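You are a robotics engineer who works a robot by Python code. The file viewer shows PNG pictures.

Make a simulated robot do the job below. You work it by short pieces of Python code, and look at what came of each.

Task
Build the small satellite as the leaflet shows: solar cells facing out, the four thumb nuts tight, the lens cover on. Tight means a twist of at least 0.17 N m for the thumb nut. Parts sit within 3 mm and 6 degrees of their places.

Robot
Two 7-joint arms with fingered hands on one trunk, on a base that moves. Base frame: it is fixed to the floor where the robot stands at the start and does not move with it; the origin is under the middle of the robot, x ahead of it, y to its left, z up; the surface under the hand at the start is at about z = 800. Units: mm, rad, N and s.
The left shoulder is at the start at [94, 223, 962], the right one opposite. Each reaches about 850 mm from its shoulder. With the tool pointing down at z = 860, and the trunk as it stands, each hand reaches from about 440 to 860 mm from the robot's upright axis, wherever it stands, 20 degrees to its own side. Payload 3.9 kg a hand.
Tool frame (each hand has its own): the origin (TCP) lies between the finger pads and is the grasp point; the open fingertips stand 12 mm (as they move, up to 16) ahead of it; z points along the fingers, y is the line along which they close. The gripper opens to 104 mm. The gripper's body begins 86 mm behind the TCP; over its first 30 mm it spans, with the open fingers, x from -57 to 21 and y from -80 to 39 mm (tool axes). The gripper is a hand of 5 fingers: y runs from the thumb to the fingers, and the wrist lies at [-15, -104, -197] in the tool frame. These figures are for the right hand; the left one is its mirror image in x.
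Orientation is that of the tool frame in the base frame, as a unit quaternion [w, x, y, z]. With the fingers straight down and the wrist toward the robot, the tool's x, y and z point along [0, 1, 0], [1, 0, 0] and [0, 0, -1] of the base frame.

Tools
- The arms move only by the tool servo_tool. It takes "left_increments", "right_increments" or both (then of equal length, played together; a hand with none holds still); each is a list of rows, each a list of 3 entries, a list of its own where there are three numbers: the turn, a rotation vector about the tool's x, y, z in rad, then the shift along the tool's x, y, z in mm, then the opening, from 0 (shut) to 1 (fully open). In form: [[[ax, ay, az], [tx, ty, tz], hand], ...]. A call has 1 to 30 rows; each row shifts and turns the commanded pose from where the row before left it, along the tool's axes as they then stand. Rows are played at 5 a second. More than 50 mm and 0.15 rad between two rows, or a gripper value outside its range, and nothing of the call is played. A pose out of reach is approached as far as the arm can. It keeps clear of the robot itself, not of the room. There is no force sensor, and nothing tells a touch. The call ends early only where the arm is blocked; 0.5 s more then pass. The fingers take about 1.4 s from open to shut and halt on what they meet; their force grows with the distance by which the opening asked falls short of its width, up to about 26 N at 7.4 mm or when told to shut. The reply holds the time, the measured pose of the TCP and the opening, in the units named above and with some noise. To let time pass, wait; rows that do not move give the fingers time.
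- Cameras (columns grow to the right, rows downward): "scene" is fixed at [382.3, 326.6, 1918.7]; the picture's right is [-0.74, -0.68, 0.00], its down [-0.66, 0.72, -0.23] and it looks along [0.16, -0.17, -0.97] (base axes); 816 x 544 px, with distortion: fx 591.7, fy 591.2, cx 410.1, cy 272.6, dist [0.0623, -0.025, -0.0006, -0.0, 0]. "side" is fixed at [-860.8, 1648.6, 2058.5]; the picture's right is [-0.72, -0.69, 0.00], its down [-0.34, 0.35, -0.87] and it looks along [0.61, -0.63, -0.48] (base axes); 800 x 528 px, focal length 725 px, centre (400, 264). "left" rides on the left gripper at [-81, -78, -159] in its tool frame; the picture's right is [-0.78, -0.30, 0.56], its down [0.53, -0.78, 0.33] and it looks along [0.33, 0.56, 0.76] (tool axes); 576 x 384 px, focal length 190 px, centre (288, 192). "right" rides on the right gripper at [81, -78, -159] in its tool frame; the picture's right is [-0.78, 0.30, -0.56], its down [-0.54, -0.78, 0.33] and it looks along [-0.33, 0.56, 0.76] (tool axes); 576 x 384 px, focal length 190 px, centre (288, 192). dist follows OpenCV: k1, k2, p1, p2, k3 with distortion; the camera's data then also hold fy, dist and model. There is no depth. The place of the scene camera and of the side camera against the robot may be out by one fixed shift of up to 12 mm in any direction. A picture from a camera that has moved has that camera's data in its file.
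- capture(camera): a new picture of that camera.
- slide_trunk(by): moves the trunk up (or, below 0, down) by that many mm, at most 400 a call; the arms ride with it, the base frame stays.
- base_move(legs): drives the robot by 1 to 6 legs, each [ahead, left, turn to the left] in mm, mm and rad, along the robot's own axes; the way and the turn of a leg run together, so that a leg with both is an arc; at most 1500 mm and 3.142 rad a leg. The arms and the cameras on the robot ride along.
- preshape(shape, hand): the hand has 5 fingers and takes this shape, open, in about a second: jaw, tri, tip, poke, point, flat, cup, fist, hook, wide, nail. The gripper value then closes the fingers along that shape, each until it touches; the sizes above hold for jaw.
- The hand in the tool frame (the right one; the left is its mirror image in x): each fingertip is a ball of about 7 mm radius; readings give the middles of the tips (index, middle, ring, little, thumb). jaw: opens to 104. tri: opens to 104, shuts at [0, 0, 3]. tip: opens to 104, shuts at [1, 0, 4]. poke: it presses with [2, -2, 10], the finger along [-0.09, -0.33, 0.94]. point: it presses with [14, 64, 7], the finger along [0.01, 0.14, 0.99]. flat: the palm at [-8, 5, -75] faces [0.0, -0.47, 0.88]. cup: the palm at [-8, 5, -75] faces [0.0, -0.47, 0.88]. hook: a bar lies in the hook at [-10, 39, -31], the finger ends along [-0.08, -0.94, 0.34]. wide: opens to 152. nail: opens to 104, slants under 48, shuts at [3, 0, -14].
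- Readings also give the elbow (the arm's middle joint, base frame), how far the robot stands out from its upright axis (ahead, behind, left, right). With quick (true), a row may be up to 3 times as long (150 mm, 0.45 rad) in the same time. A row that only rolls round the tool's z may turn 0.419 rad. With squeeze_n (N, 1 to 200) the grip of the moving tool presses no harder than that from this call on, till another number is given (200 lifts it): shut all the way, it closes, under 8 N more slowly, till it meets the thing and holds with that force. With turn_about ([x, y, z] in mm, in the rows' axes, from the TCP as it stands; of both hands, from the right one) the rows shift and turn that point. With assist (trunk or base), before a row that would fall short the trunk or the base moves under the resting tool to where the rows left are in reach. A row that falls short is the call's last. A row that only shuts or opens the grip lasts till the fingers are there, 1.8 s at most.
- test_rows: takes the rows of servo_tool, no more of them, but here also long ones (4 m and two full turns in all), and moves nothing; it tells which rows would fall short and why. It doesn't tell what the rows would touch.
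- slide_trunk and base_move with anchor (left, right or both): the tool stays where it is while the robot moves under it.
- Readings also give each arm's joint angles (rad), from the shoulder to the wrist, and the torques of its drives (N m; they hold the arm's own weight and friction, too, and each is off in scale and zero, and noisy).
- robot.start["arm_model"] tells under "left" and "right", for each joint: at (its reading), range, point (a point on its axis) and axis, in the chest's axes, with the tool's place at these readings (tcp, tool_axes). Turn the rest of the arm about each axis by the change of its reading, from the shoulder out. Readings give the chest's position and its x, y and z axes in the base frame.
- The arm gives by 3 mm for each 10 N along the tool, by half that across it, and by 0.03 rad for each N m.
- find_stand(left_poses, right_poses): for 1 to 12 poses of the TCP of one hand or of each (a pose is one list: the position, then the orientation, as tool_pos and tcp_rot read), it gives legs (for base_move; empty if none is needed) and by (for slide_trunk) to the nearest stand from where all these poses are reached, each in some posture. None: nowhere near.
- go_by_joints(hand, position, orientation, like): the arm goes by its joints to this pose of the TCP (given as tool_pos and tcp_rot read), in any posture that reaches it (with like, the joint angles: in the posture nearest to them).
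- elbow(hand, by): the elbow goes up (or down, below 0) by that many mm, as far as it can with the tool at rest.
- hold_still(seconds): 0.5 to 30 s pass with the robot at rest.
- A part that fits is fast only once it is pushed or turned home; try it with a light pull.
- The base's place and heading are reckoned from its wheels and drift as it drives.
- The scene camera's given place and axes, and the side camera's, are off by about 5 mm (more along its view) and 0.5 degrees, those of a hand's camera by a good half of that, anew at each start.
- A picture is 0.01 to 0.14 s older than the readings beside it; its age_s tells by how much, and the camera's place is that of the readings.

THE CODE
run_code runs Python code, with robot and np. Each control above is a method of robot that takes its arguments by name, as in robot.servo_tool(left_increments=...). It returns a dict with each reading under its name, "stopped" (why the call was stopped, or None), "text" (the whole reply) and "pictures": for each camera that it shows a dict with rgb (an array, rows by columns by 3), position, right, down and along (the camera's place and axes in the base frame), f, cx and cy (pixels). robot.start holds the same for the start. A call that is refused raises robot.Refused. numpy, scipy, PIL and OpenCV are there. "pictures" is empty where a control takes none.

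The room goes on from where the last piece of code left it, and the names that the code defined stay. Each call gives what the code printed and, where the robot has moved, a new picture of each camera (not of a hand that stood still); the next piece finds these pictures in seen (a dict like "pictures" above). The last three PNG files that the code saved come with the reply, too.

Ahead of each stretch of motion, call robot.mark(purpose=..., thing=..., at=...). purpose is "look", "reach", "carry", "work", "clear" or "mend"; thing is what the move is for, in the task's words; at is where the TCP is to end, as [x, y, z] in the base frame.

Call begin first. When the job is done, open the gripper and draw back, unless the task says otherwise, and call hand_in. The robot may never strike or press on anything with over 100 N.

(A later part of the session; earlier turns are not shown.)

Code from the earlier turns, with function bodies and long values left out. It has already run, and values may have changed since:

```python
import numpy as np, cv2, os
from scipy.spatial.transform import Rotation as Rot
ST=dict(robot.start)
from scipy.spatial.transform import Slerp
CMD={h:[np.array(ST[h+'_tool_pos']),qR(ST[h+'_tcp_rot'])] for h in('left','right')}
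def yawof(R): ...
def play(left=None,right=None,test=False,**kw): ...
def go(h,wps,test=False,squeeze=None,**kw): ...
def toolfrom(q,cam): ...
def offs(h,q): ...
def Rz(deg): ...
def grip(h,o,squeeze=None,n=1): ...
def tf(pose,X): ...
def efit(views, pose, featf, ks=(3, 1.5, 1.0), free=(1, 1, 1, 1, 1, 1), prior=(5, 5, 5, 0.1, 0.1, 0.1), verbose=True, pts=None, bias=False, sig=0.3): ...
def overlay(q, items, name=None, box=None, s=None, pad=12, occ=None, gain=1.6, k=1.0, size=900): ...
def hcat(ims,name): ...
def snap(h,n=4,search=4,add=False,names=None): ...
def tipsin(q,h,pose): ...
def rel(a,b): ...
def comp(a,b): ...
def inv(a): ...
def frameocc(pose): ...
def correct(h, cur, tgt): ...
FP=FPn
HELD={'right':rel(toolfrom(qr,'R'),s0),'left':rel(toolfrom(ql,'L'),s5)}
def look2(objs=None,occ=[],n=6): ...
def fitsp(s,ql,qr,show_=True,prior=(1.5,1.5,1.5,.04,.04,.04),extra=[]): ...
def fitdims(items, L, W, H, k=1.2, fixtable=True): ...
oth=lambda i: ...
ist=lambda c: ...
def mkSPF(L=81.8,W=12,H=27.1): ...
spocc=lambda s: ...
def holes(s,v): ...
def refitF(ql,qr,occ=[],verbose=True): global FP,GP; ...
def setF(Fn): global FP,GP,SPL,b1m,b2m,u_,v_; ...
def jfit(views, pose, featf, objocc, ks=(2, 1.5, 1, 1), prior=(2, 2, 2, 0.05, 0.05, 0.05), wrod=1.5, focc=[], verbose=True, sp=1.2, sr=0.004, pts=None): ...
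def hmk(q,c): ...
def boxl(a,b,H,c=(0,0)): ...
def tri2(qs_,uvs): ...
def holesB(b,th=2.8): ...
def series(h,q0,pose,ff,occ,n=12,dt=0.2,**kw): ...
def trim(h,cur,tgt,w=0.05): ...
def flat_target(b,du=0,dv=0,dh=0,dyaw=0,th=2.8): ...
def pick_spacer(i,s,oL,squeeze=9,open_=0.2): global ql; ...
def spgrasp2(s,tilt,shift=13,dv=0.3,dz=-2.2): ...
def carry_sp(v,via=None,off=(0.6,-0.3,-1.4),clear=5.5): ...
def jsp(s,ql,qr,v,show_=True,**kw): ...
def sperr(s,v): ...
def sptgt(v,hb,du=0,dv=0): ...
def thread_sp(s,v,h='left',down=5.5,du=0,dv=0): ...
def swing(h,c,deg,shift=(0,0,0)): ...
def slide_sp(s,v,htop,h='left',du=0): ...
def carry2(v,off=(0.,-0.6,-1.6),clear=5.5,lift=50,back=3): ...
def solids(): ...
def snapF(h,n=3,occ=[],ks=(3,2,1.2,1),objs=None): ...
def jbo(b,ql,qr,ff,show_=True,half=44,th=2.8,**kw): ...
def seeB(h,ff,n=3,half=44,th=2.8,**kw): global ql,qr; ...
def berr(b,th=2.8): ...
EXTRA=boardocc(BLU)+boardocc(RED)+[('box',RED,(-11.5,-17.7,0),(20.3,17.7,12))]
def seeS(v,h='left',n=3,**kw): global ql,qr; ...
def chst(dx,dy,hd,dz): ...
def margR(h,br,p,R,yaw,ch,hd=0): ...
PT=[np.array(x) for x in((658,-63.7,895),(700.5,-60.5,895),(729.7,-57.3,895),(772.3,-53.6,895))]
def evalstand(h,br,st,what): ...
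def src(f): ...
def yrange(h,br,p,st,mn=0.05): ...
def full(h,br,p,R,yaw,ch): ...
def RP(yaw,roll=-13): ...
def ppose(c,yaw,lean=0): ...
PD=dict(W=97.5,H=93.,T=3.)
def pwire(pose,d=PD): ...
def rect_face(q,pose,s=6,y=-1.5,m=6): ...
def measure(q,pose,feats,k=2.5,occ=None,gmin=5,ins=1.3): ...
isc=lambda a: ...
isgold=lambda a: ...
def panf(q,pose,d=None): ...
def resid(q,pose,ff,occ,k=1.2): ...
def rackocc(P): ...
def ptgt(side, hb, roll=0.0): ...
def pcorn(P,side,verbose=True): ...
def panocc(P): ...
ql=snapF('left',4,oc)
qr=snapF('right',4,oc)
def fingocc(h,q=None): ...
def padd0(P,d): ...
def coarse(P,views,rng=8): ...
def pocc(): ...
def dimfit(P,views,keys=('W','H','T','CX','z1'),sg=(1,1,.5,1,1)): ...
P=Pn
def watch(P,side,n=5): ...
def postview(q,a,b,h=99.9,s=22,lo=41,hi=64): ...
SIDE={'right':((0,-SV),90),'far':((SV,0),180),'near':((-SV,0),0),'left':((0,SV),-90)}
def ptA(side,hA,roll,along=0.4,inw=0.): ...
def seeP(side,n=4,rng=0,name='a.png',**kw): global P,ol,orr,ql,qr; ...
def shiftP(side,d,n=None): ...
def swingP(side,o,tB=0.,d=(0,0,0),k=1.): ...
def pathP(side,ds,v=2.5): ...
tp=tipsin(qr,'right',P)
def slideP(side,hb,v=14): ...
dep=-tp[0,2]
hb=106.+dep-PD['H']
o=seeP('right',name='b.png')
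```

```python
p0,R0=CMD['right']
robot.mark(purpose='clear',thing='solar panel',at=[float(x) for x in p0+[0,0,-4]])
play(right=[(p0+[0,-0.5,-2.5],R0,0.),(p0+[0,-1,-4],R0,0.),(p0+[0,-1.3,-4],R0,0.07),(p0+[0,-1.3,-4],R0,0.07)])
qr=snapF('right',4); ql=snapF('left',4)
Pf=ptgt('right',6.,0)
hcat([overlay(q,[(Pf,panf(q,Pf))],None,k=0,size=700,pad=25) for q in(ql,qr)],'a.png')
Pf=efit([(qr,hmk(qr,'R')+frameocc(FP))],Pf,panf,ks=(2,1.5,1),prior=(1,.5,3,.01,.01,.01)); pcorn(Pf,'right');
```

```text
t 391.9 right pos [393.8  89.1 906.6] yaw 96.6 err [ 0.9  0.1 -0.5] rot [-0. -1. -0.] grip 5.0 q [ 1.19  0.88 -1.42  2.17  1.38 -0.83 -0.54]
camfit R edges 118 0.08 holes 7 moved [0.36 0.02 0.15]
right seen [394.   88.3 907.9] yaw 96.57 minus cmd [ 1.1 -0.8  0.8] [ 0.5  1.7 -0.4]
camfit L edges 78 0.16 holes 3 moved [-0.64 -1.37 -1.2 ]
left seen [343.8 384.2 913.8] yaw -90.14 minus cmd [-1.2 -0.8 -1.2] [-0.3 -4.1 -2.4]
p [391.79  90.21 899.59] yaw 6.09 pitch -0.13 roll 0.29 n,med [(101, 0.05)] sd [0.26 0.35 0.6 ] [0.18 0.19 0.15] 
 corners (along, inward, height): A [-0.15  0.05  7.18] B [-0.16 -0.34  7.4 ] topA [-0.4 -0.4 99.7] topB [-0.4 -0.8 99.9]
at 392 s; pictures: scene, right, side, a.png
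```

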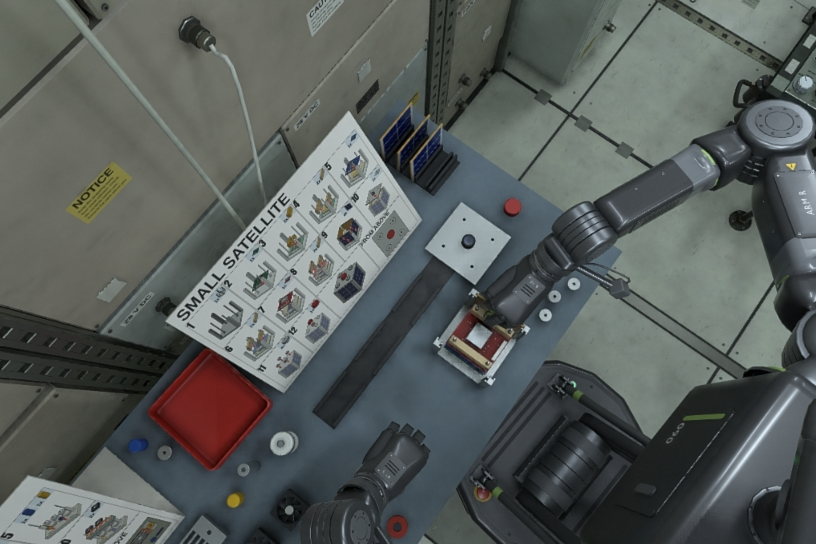

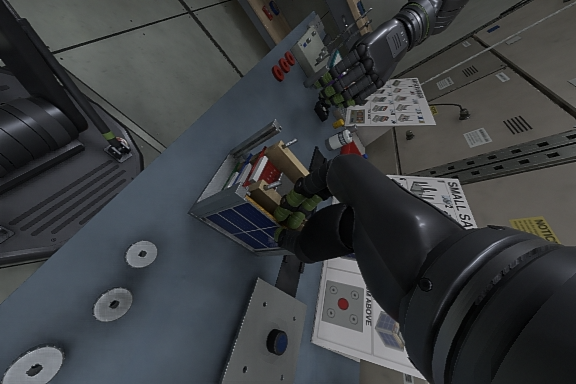

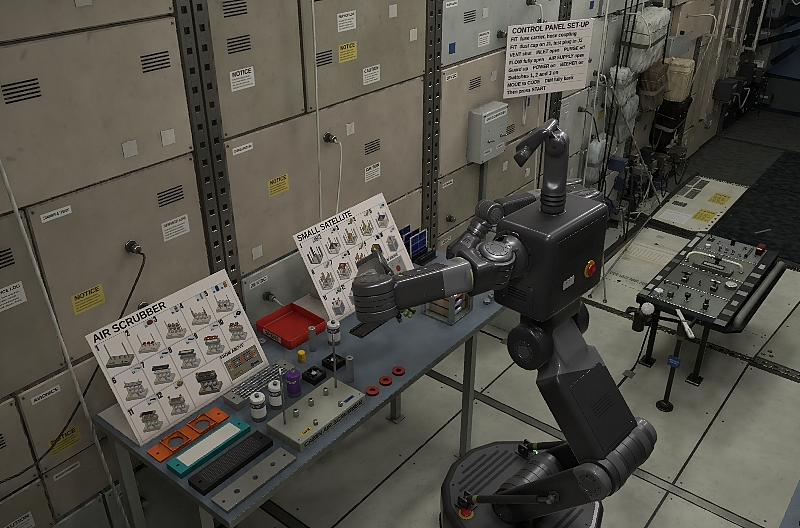

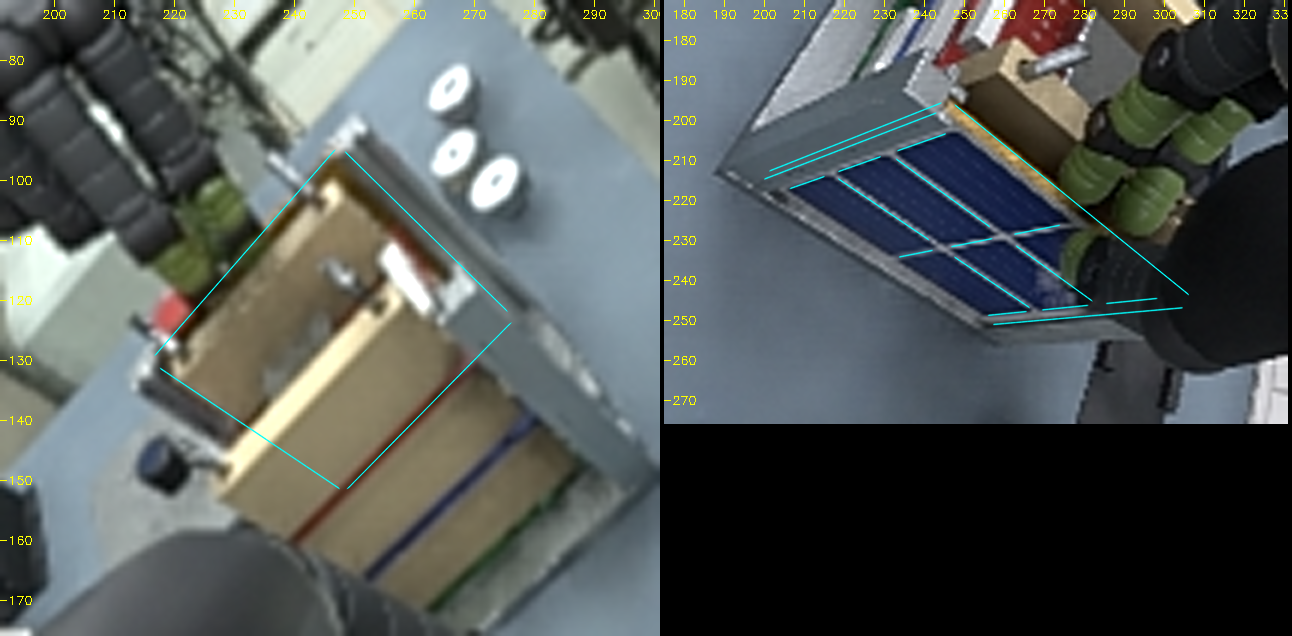

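```python
PAN=[ptgt('right',6.6,0)]
EXTRA=[e for e in EXTRA]+[('box',PAN[0],np.array([-48.5,-1.0,-92]),np.array([48.5,1.0,-0.5]))]
HP=(HELD['right'][0].copy(),HELD['right'][1].copy()); print(HP, np.degrees(Rot.from_matrix(HP[1].T@np.diag([-1,1,-1.])).as_rotvec()))
def grasp_for(k,dx):
    c=PT[k]+Rz(5.4)@[dx,0,0]; return comp((c+[0,0,0.0],Rz(5.4-90)),inv(HP))
p0,R0=CMD['right']; g,Rg=grasp_for(1,-2.0); print(g,yawof(Rg))
robot.mark(purpose='clear',thing='solar panel',at=[float(x) for x in p0+[0,0,40]])
robot.mark(purpose='reach',thing='solar panel',at=[float(x) for x in g])
Rm=Slerp([0,1],Rot.from_matrix([R0,Rg]))
go('right',[(p0+[0,-2,42],None,None,18),(g+[-35,0,62],Rm(.95).as_matrix(),0.1),(g+[0,0,24],Rg,0.1,22)],blend=[14,30])
print(ST['right_fingertips'])
def lookrack(k,lean,name='a.png'):
    global qr
    qr=snap('right',5); offs('right',qr); Pk=ppose(PT[k],5.4,lean); oc=hmk(qr,'R')+rackocc(Pk)
    Pk=efit([(qr,oc)],Pk,panf,ks=(2.5,1.5,1,1),prior=(3,3,1,.02,.02,.02)); qr['st']=dict(ST); print(tipsin(qr,'right',Pk)[[0,1,4]])
    overlay(qr,[(Pk,panf(qr,Pk))],name,occ=oc,pad=25); return Pk
Pk=lookrack(1,-2.3)
```

```text
(array([ 0.46009254,  1.38853771, -2.86700039]), array([[-0.97271565,  0.00613953, -0.23191932],
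       [-0.00990343,  0.99763977,  0.06794718],
       [ 0.2317891 ,  0.06839008, -0.97035901]])) [  3.94483079 -13.41710509   0.10890602]
[697.42810541 -61.92122822 892.23033748] 5.9687485393597655
t 396.6 right pos [697.3 -63.3 915.4] yaw 6.0 err [-0.1 -1.4 -0.8] rot [-0. -1.  1.] grip 10.0 q [ 1.29  0.55 -1.3   1.31  0.67 -1.15  0.67]
[[7.5, 13.0, 4.6], [-8.8, 11.8, 4.0], [-24.5, -7.4, -56.5], [-37.1, -8.8, -60.9], [0.9, -13.5, 2.4]]
snap right 1 0.01 [0.6 0.6 0.1] [-0.8  1.1 -1.8]
right seen [697.6 -62.5 915. ] yaw 5.97 minus cmd [ 0.1 -0.6 -1.2] [2.6 1.3 0.2]
p [699.01 -58.91 895.81] yaw -84.92 pitch -0.17 roll -2.12 n,med [(157, 0.03)] sd [0.34 0.25 0.56] [0.18 0.15 0.13] 
[[ -3.   11.   14.3]
 [ 12.8   9.6  18.4]
 [  3.4 -15.6  15.2]]
at 397 s; pictures: scene, right, side, a.png
```

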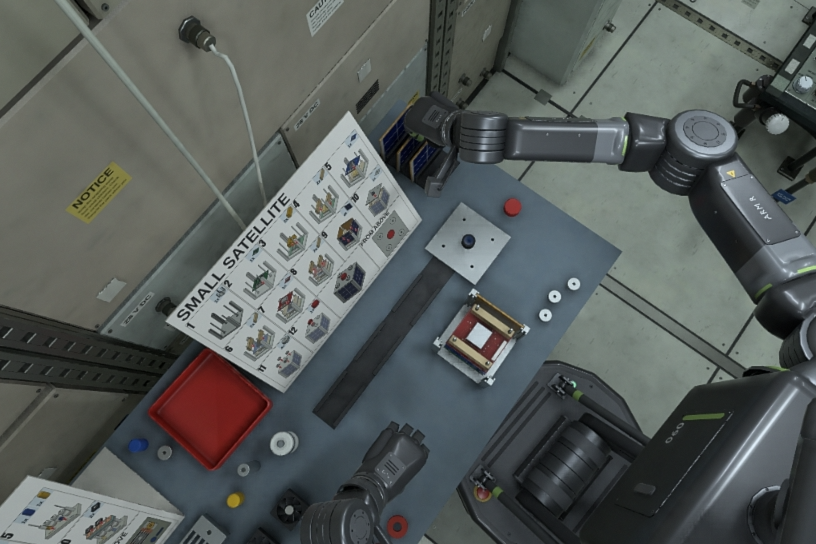

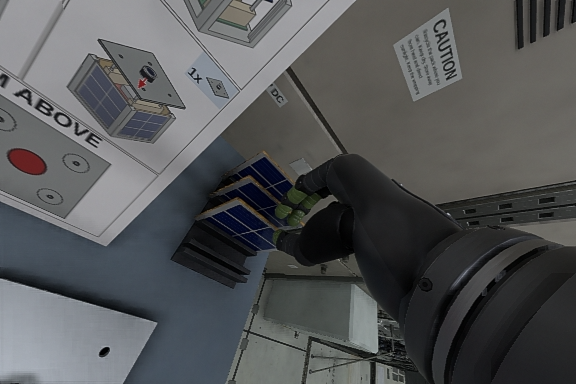

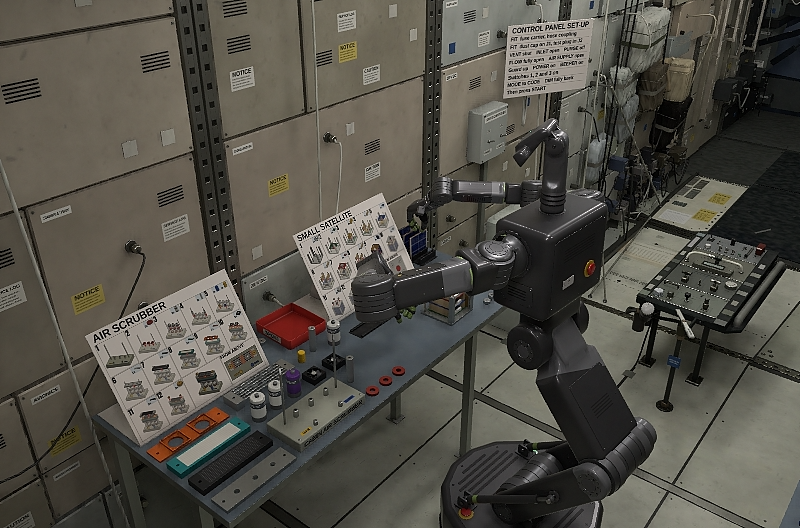

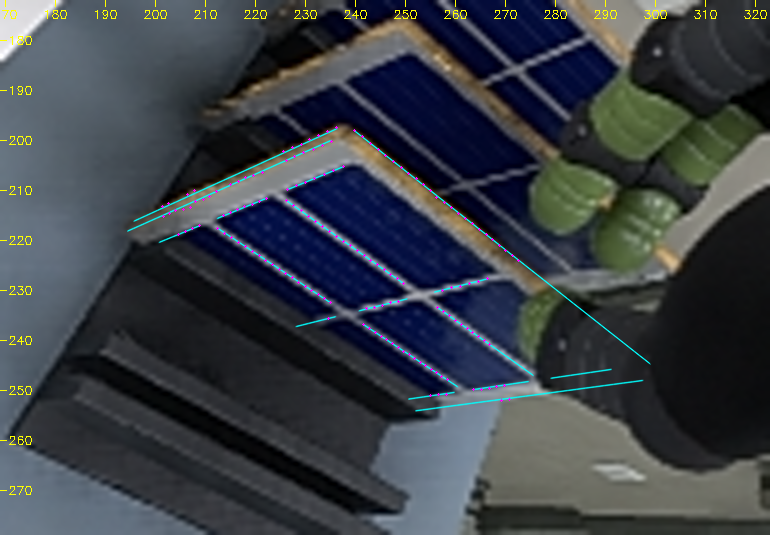

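```python
def pinch(d):
    p0,R0=CMD['right']; g=p0+np.array(d,float)
    robot.mark(purpose='reach',thing='solar panel',at=[float(x) for x in g])
    go('right',[(g+[0,0,12],None,None,14),(g,None,None,10)],blend=5)
    grip('right',0.0,squeeze=12)
    global qr
    qr=snap('right',5); offs('right',qr); Pk=comp(toolfrom(qr,'R'),HP); oc=hmk(qr,'R')+rackocc(Pk)
    Pk=coarse(Pk,[(qr,oc)],5); Pk=efit([(qr,oc)],Pk,panf,ks=(2.5,1.5,1,1),prior=(3,3,3,.04,.04,.04)); qr['st']=dict(ST); print(tipsin(qr,'right',Pk)[[0,1,4]])
    overlay(qr,[(Pk,panf(qr,Pk))],'a.png',occ=oc,pad=25); HELD['right']=rel(toolfrom(qr,'R'),Pk); d=rel(HP,HELD['right']); print(d[0].round(1),np.degrees(Rot.from_matrix(d[1]).as_rotvec()).round(1)); return Pk
Pk=pinch([-0.3,2.5,-23.5])
```

```text
t 397.7 right pos [697.7 -60.9 892. ] yaw 6.0 err [ 0.6 -1.5 -0.7] rot [1. 3. 0.] grip 10.0 q [ 1.25  0.54 -1.31  1.28  0.64 -1.11  0.69]
t 398.7 right pos [697.9 -60.9 891.9] yaw 6.0 err [ 0.8 -1.5 -0.8] rot [1. 3. 0.] grip 0.5 q [ 1.25  0.54 -1.31  1.28  0.64 -1.11  0.69]
[[8.7, 5.9, 4.0], [-9.2, 6.7, 4.1], [-25.3, -7.6, -56.7], [-36.1, -8.8, -63.5], [0.5, -8.5, 1.8]]
snap right 1 0.01 [0.6 0.5 0.1] [-0.7  1.  -1.5]
right seen [696.9 -60.7 891.2] yaw 6.01 minus cmd [-0.2 -1.3 -1.5] [0.7 1.5 0.7]
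 coarse (np.float64(77.56922927248405), np.float64(-2.0))
p [696.12 -59.39 894.73] yaw -84.58 pitch 0.23 roll -0.10 n,med [(129, 0.04)] sd [0.59 0.39 0.88] [0.2  0.22 0.17] 
[[-6.1  6.9 -9.1]
 [11.3  7.6 -4.9]
 [ 1.5 -7.7 -6. ]]
[-0.3 -1.9  0.8] [-0.   0.2 -0. ]
at 399 s; pictures: scene, right, side, a.png
```

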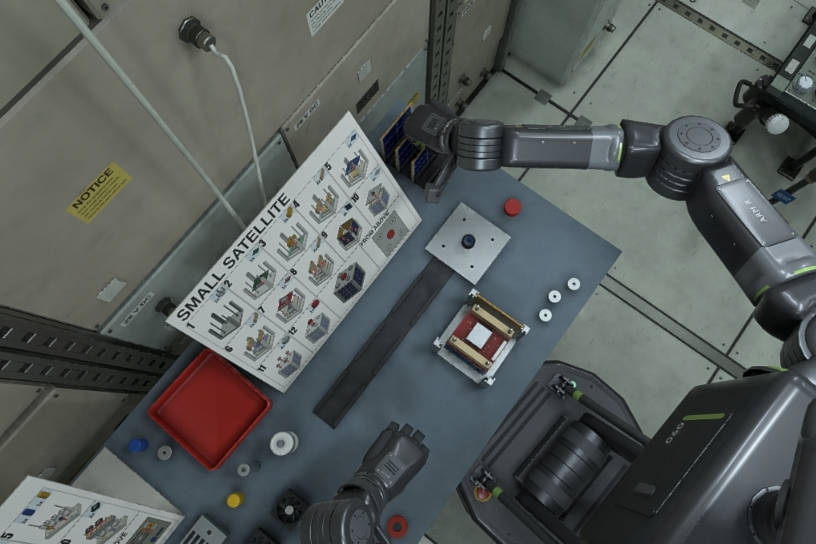

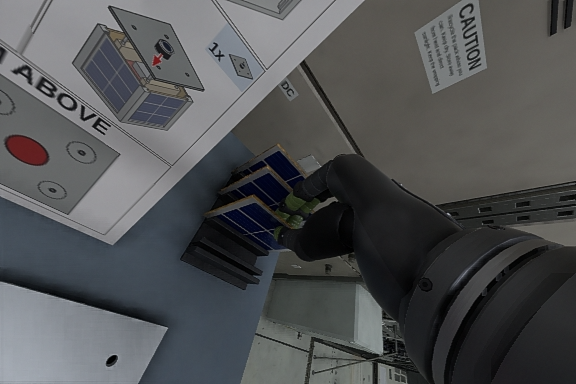

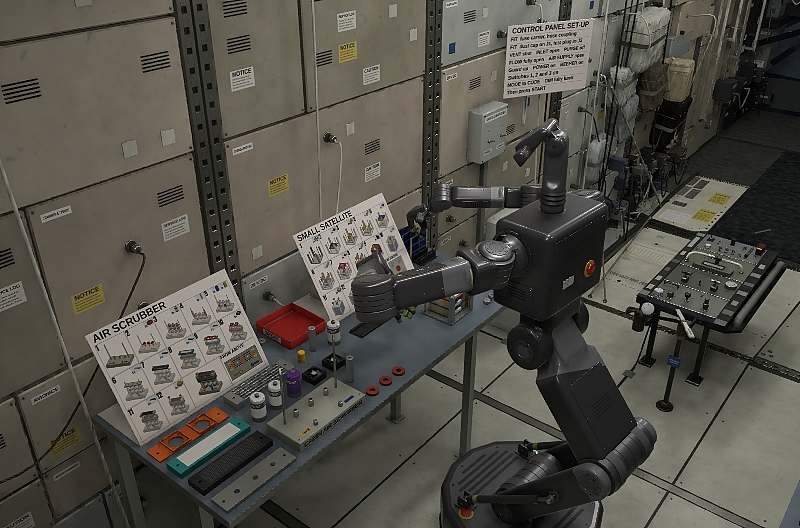

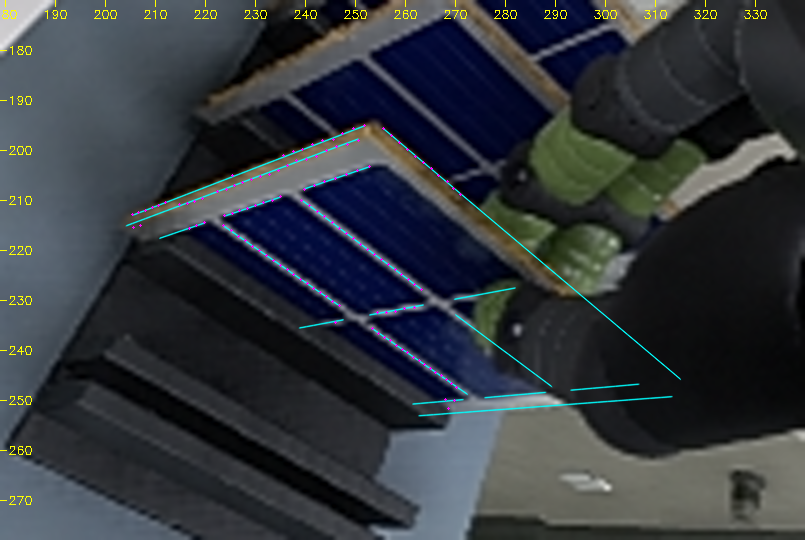

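```python
def carryP(side,mids,off=(1.,0,0.5),hA=105.,test=True,w=0.125):
    pT,RT=comp(ptA(side,hA,3.),inv(HELD['right'])); pT=pT-np.array(off); p0,R0=CMD['right']
    y0=yawof(R0); y1=yawof(RT); y1+=360*round((SIDE[side][1]+6.3-y1)/360)
    T0=Rz(-y0)@R0; T1=Rz(-y1)@RT; sl=Slerp([0,1],Rot.from_matrix([T0,T1])); Rm=lambda f:Rz(y0+f*(y1-y0))@sl(f).as_matrix()
    wp=[(p0+[0,0,42],None,None,12)]+[(np.array(p,float),Rm(f),None,36) for p,f in mids]+[(pT,RT,None,20)]
    bl=[14]+[45]*len(mids)
    if test:
        x=go('right',wp,blend=bl,w=w,test=True)
        if 'every row is in reach' not in x: return None
    robot.mark(purpose='carry',thing='solar panel',at=[float(x) for x in pT])
    go('right',wp,blend=bl,w=w); print(ST['right_fingertips']); return seeP(side,rng=6)
o=carryP('far',[((610,-55,985),.17),((515,40,1012),.55),((470,135,1012),.93)])
```

```text
31 rows; every row is in reach
right fingertips at the last pose, as now bent (base frame): [[435.0, 140.0, 990.0], [433.0, 157.0, 995.0], [451.0, 157.0, 1057.0], [451.0, 165.0, 1066.0], [448.0, 150.0, 992.0]]
t 405.9 right pos [440.3 148.3 995.6] yaw -173.1 err [ 1.  -0.3 -0.2] rot [-3.  2. -4.] grip 0.1 q [ 1.53  0.22 -1.45  1.23  2.21 -1.87 -2.2 ]
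[[8.2, 4.9, 4.8], [-9.5, 5.4, 3.1], [-24.8, -3.5, -66.0], [-36.8, -4.9, -70.6], [0.2, -7.7, 1.3]]
camfit L edges 84 0.09 holes 3 moved [-0.71 -1.   -0.84]
left seen [344.4 385.2 910.2] yaw -90.21 minus cmd [-0.6  0.2 -4.8] [-0.5  3.  -3.7]
camfit R edges 139 0.11 holes 6 moved [ 1.6   0.31 -1.37]
right seen [441.8 149.4 995.1] yaw -172.97 minus cmd [ 2.5  0.8 -0.7] [-7.4  2.1 -1.1]
 coarse (np.float64(62.99363512635174), np.float64(0.0))
p [441.94 147.95 998.89] yaw 95.06 pitch -2.26 roll -0.91 [[(111, 0.09), (85, 0.1)], [(122, 0.06), (138, 0.1)]] sd [0.27 0.25 0.31] [0.15 0.15 0.13] cam [[-0.4, 0.5, -0.8], [-0.1, 0.1, 0.0]] bias [0.01 0.02]
right seen [441.8 149.4 995. ] yaw -172.96 minus cmd [ 2.5  0.8 -0.8] [-7.5  2.5 -0.9]
 in-hand change [0.17 0.74 0.43] [-1.15  0.34 -1.19]
 corners (along, inward, height): A [ -0.08  -1.31 104.75] B [ -0.18  -3.45 108.61] topA [ -3.7   0.2 197.1] topB [ -3.8  -1.9 201. ]
at 406 s; pictures: scene, right, side, a.png
```

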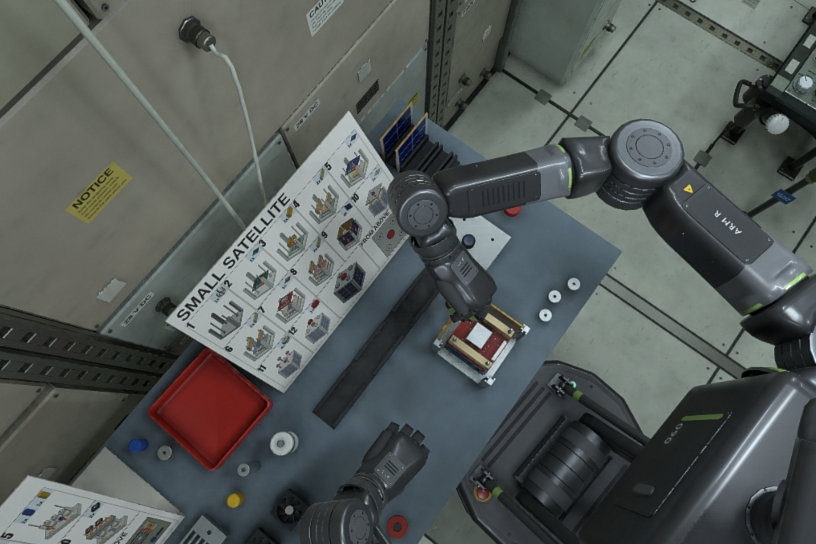

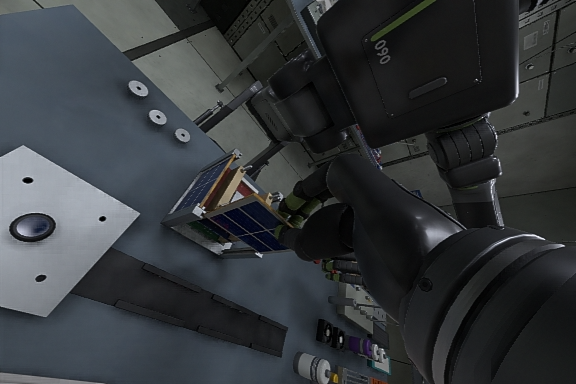

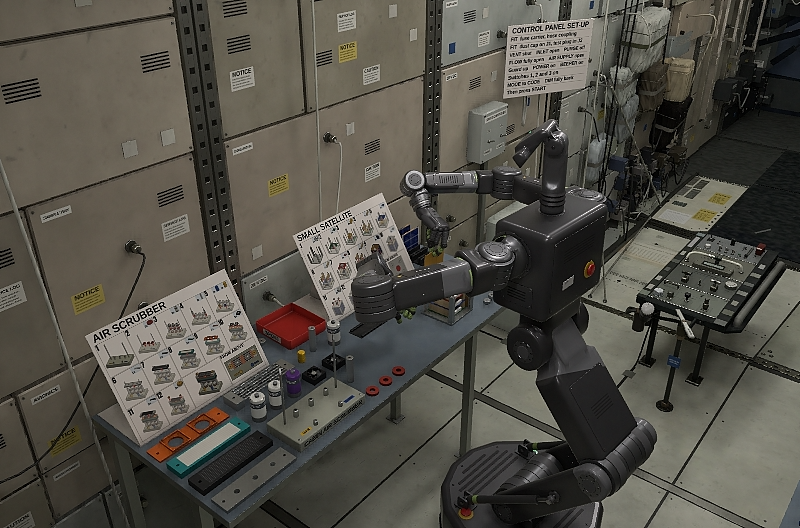

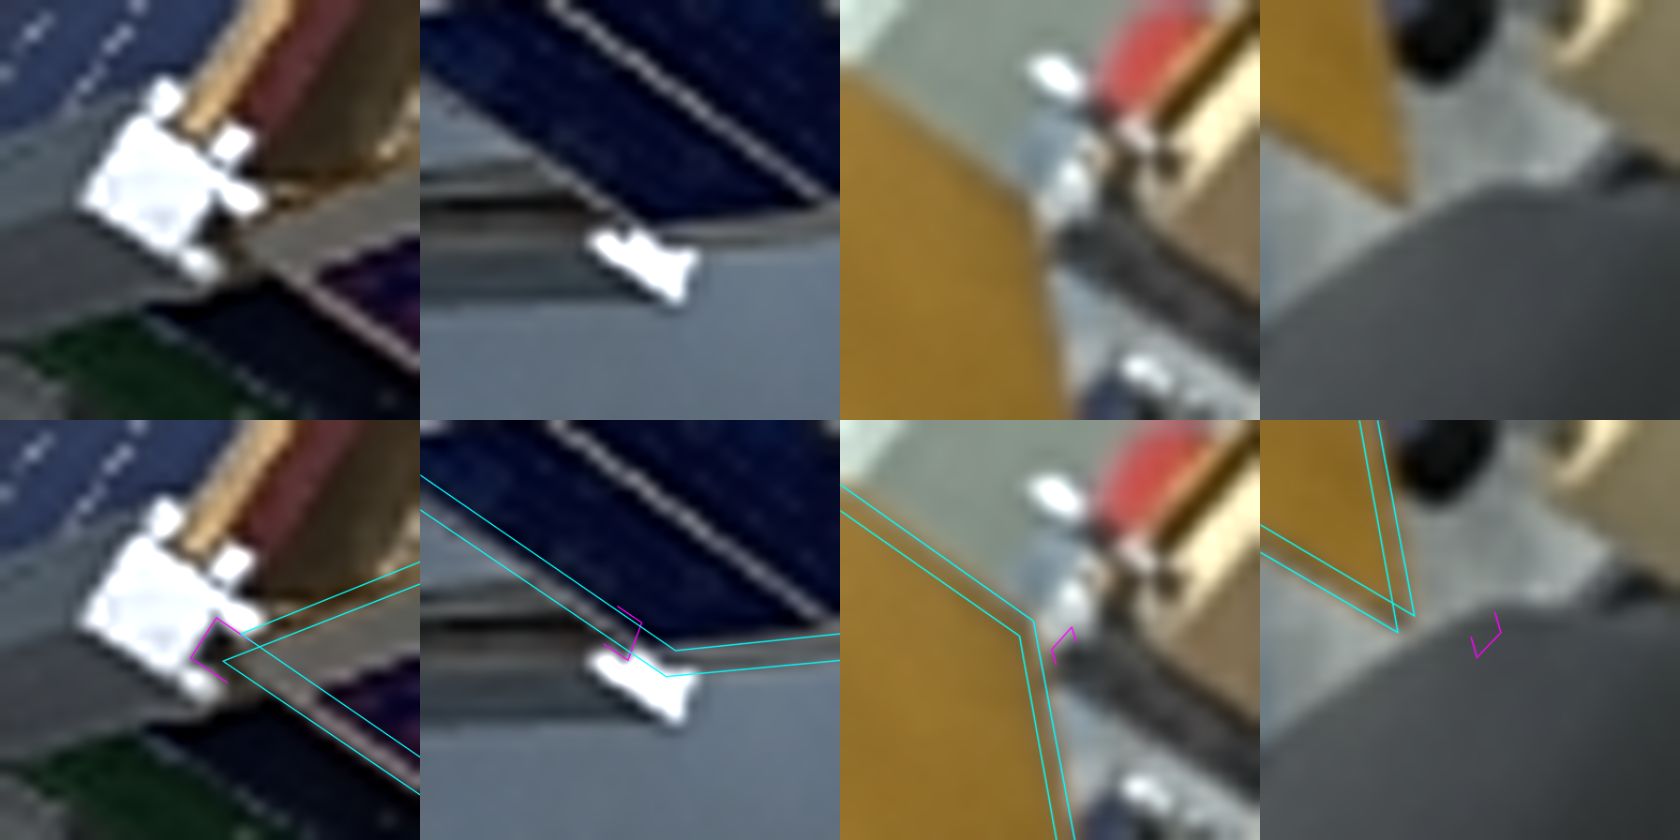

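```python
def trimP(side,hA=102.,roll=3.2,inw=0.):
    p,R=correct('right',P,ptA(side,hA,roll,inw=inw)); go('right',[(p,R,None,4)],w=0.04); return seeP(side,rng=2)
o=trimP('far')
```

```text
t 406.6 right pos [439.2 147.6 994.6] yaw -172.0 err [0.6 0.2 0.8] rot [-1.  6. -8.] grip 0.1 q [ 1.55  0.22 -1.51  1.22  2.26 -1.85 -2.26]
camfit L edges 83 0.13 holes 3 moved [-0.86 -1.02 -0.16]
left seen [344.6 384.8 911.3] yaw -90.15 minus cmd [-0.4 -0.2 -3.7] [-1.6  1.7 -2.6]
camfit R edges 143 0.13 holes 6 moved [ 0.17  1.27 -0.13]
right seen [441.3 148.3 994.6] yaw -172.02 minus cmd [2.8 0.9 0.7] [-5.3  2.3 -8.5]
 coarse (np.float64(105.02627650576305), np.float64(0.0))
p [441.42 146.88 998.31] yaw 95.86 pitch -3.45 roll 0.00 [[(111, 0.11), (83, 0.14)], [(121, 0.07), (142, 0.12)]] sd [0.28 0.25 0.31] [0.15 0.15 0.14] cam [[-0.2, 0.5, -0.9], [0.2, -0.0, 0.2]] bias [-0.01  0.05]
right seen [441.1 148.5 994.5] yaw -172.01 minus cmd [2.6 1.  0.6] [-6.   1.5 -8.2]
 in-hand change [-0.09 -0.07 -0.02] [ 0.06 -0.16 -0.02]
 corners (along, inward, height): A [  0.91   0.15 103.23] B [  0.73  -0.62 109.12] topA [ -4.7   0.2 195.5] topB [ -4.8  -0.6 201.4]
at 407 s; pictures: scene, side, a.png
```

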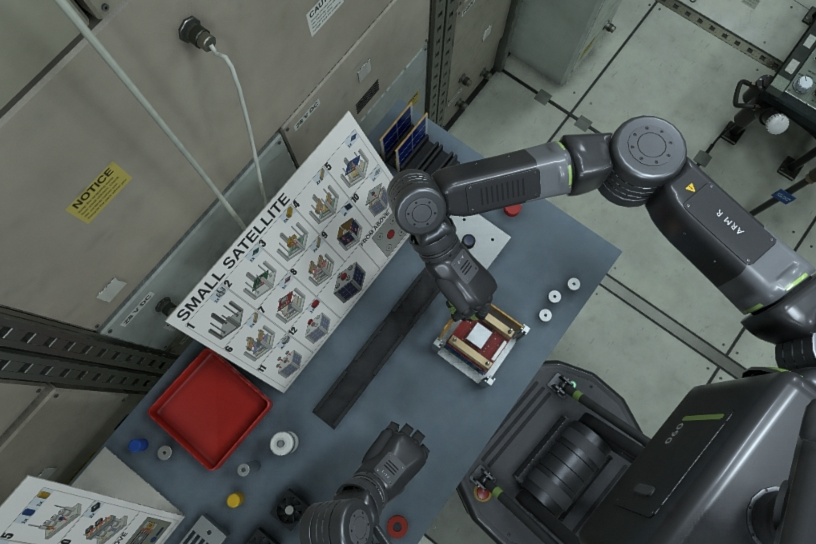

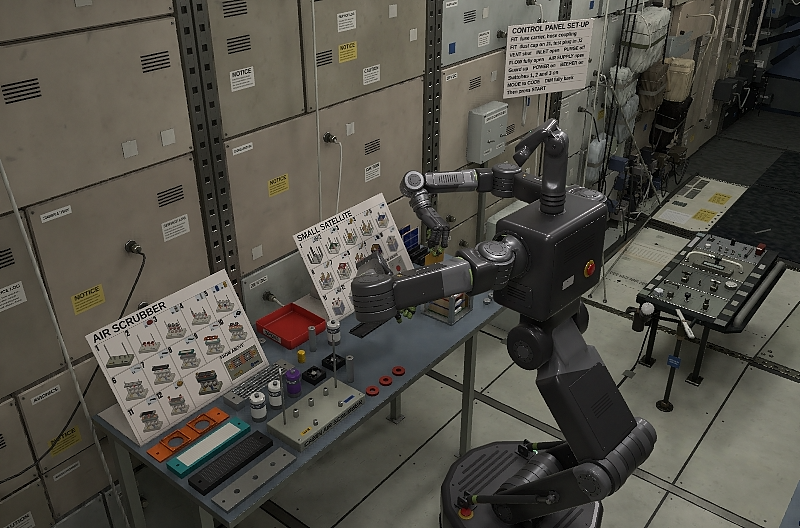

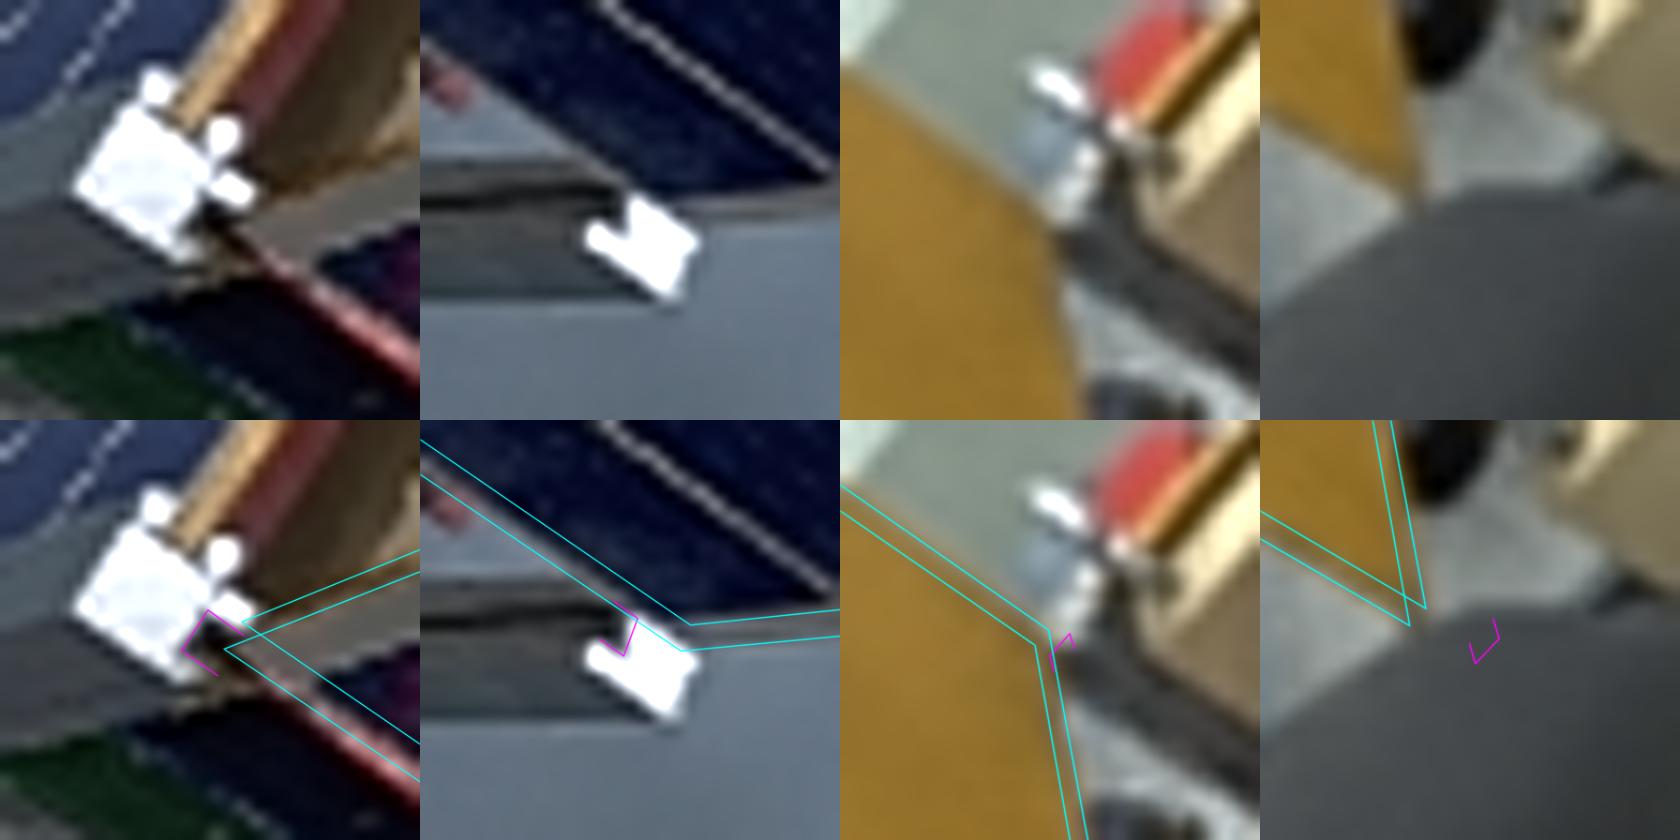

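```python
pathP('far',[[-0.4,-0.05,-5.8]],2.2)
o=seeP('far')
```

```text
t 407.7 right pos [440.7 147.6 988.8] yaw -171.8 err [2.  0.6 0.8] rot [-1.  5. -6.] grip 0.1 q [ 1.54  0.22 -1.51  1.21  2.25 -1.84 -2.26]
camfit L edges 87 0.12 holes 3 moved [-0.76 -1.28 -0.11]
left seen [344.6 384.7 911.3] yaw -90.19 minus cmd [-0.4 -0.3 -3.7] [-0.5  2.  -3.3]
camfit R edges 137 0.09 holes 6 moved [ 0.69  0.79 -0.48]
right seen [441.9 147.5 988.5] yaw -171.86 minus cmd [3.2 0.4 0.5] [-3.4  6.2 -5.9]
p [441.97 145.83 992.26] yaw 96.00 pitch -3.54 roll 0.15 [[(104, 0.09), (87, 0.14)], [(122, 0.08), (136, 0.1)]] sd [0.29 0.25 0.32] [0.16 0.16 0.13] cam [[-0.3, 0.6, -0.9], [0.0, -0.2, 0.1]] bias [-0.01  0.04]
right seen [441.7 147.4 988.4] yaw -171.84 minus cmd [3.  0.4 0.4] [-3.2  5.6 -5.6]
 in-hand change [ 0.02  0.04 -0.02] [-0.06  0.09  0.  ]
 corners (along, inward, height): A [-0.04 -0.15 97.12] B [ -0.22  -0.68 103.16] topA [ -5.7  -0.4 189.4] topB [ -5.9  -0.9 195.5]
at 408 s; pictures: scene, right, side, a.png
```

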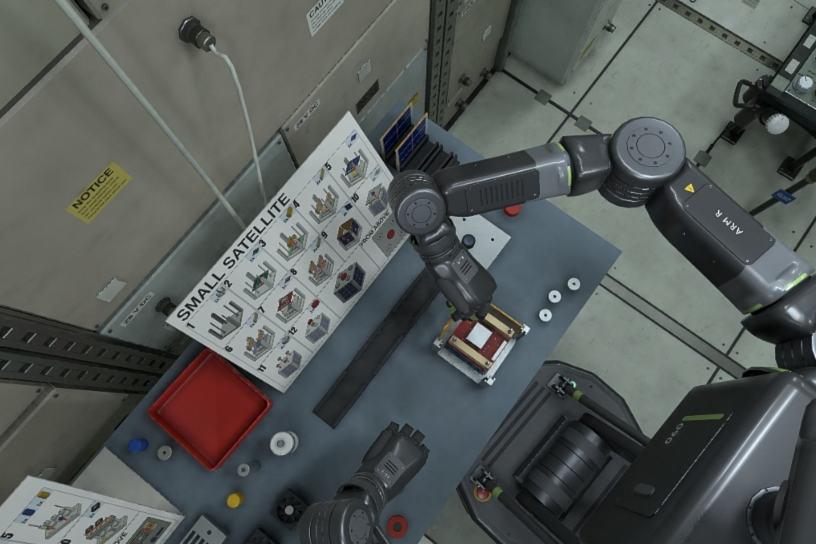

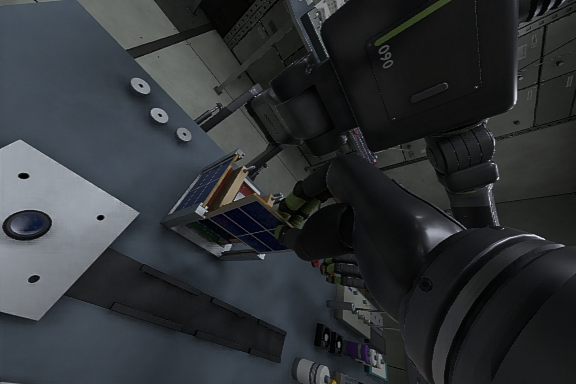

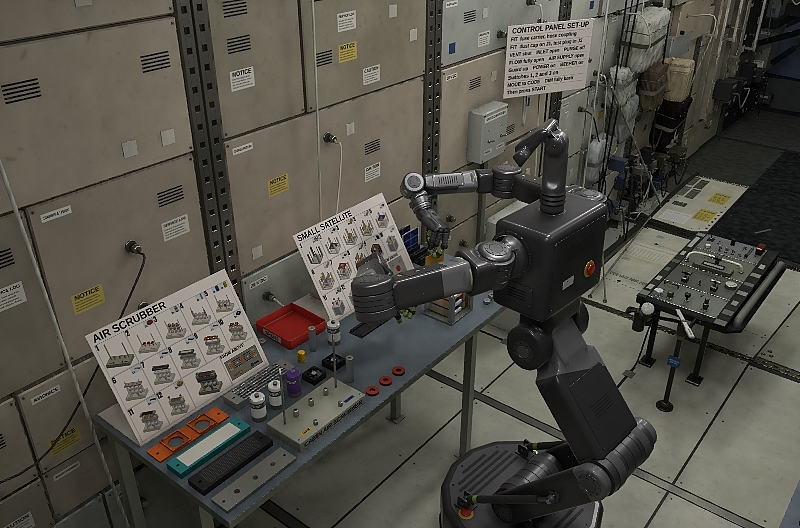

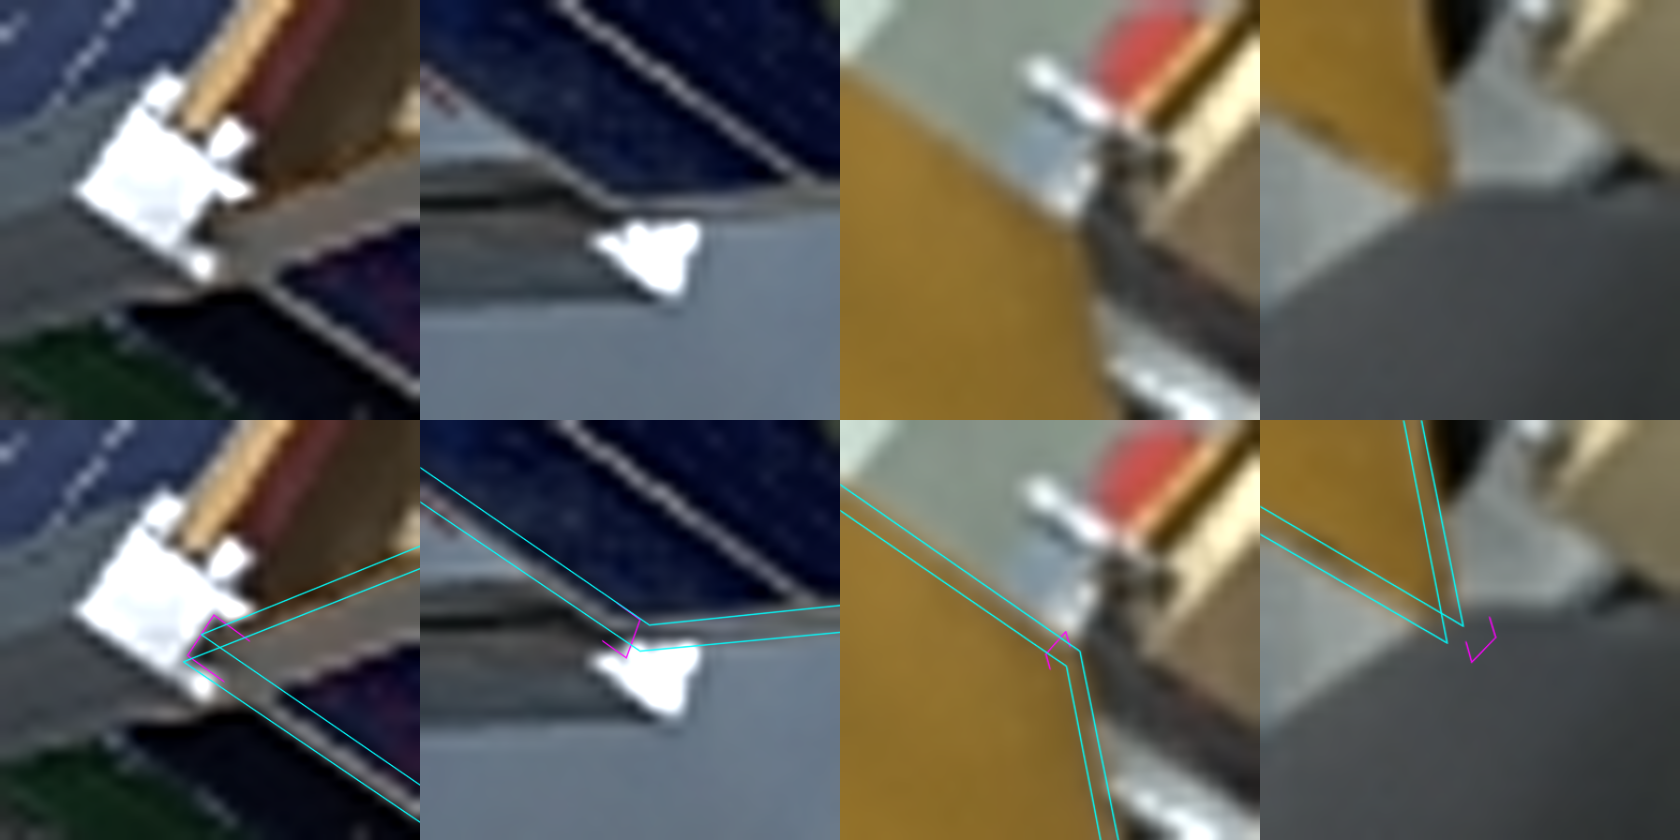

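```python
pathP('far',[[0.2,0.6,-0.8],[0.4,0.65,-5.8]],1.8)
o=seeP('far')
```

```text
t 408.9 right pos [439.4 146.2 982.2] yaw -171.8 err [ 1.4 -1.2 -0. ] rot [-1.  5. -6.] grip 0.1 q [ 1.53  0.22 -1.51  1.21  2.24 -1.84 -2.27]
camfit L edges 87 0.11 holes 3 moved [-0.7  -1.46 -0.34]
left seen [344.7 384.5 911.1] yaw -90.22 minus cmd [-0.3 -0.5 -3.9] [-0.7  1.6 -3.8]
camfit R edges 138 0.13 holes 6 moved [ 0.69  0.09 -0.71]
right seen [441.3 147.6 982.3] yaw -171.86 minus cmd [3.4 0.2 0. ] [-4.   6.  -5.8]
p [441.48 145.86 986.14] yaw 96.00 pitch -3.56 roll 0.04 [[(92, 0.09), (87, 0.16)], [(116, 0.08), (136, 0.11)]] sd [0.29 0.25 0.31] [0.16 0.17 0.14] cam [[-0.3, 0.7, -1.0], [-0.0, -0.2, 0.1]] bias [-0.03  0.04]
right seen [441.2 147.5 982.3] yaw -171.84 minus cmd [3.2 0.1 0. ] [-3.4  5.4 -5.6]
 in-hand change [-0.03 -0.03  0.05] [-0.1  -0.04 -0.01]
 corners (along, inward, height): A [ 0.08  0.16 90.98] B [-0.11 -0.38 97.06] topA [ -5.7   0.1 183.3] topB [ -5.9  -0.4 189.4]
at 409 s; pictures: scene, right, side, a.png
```

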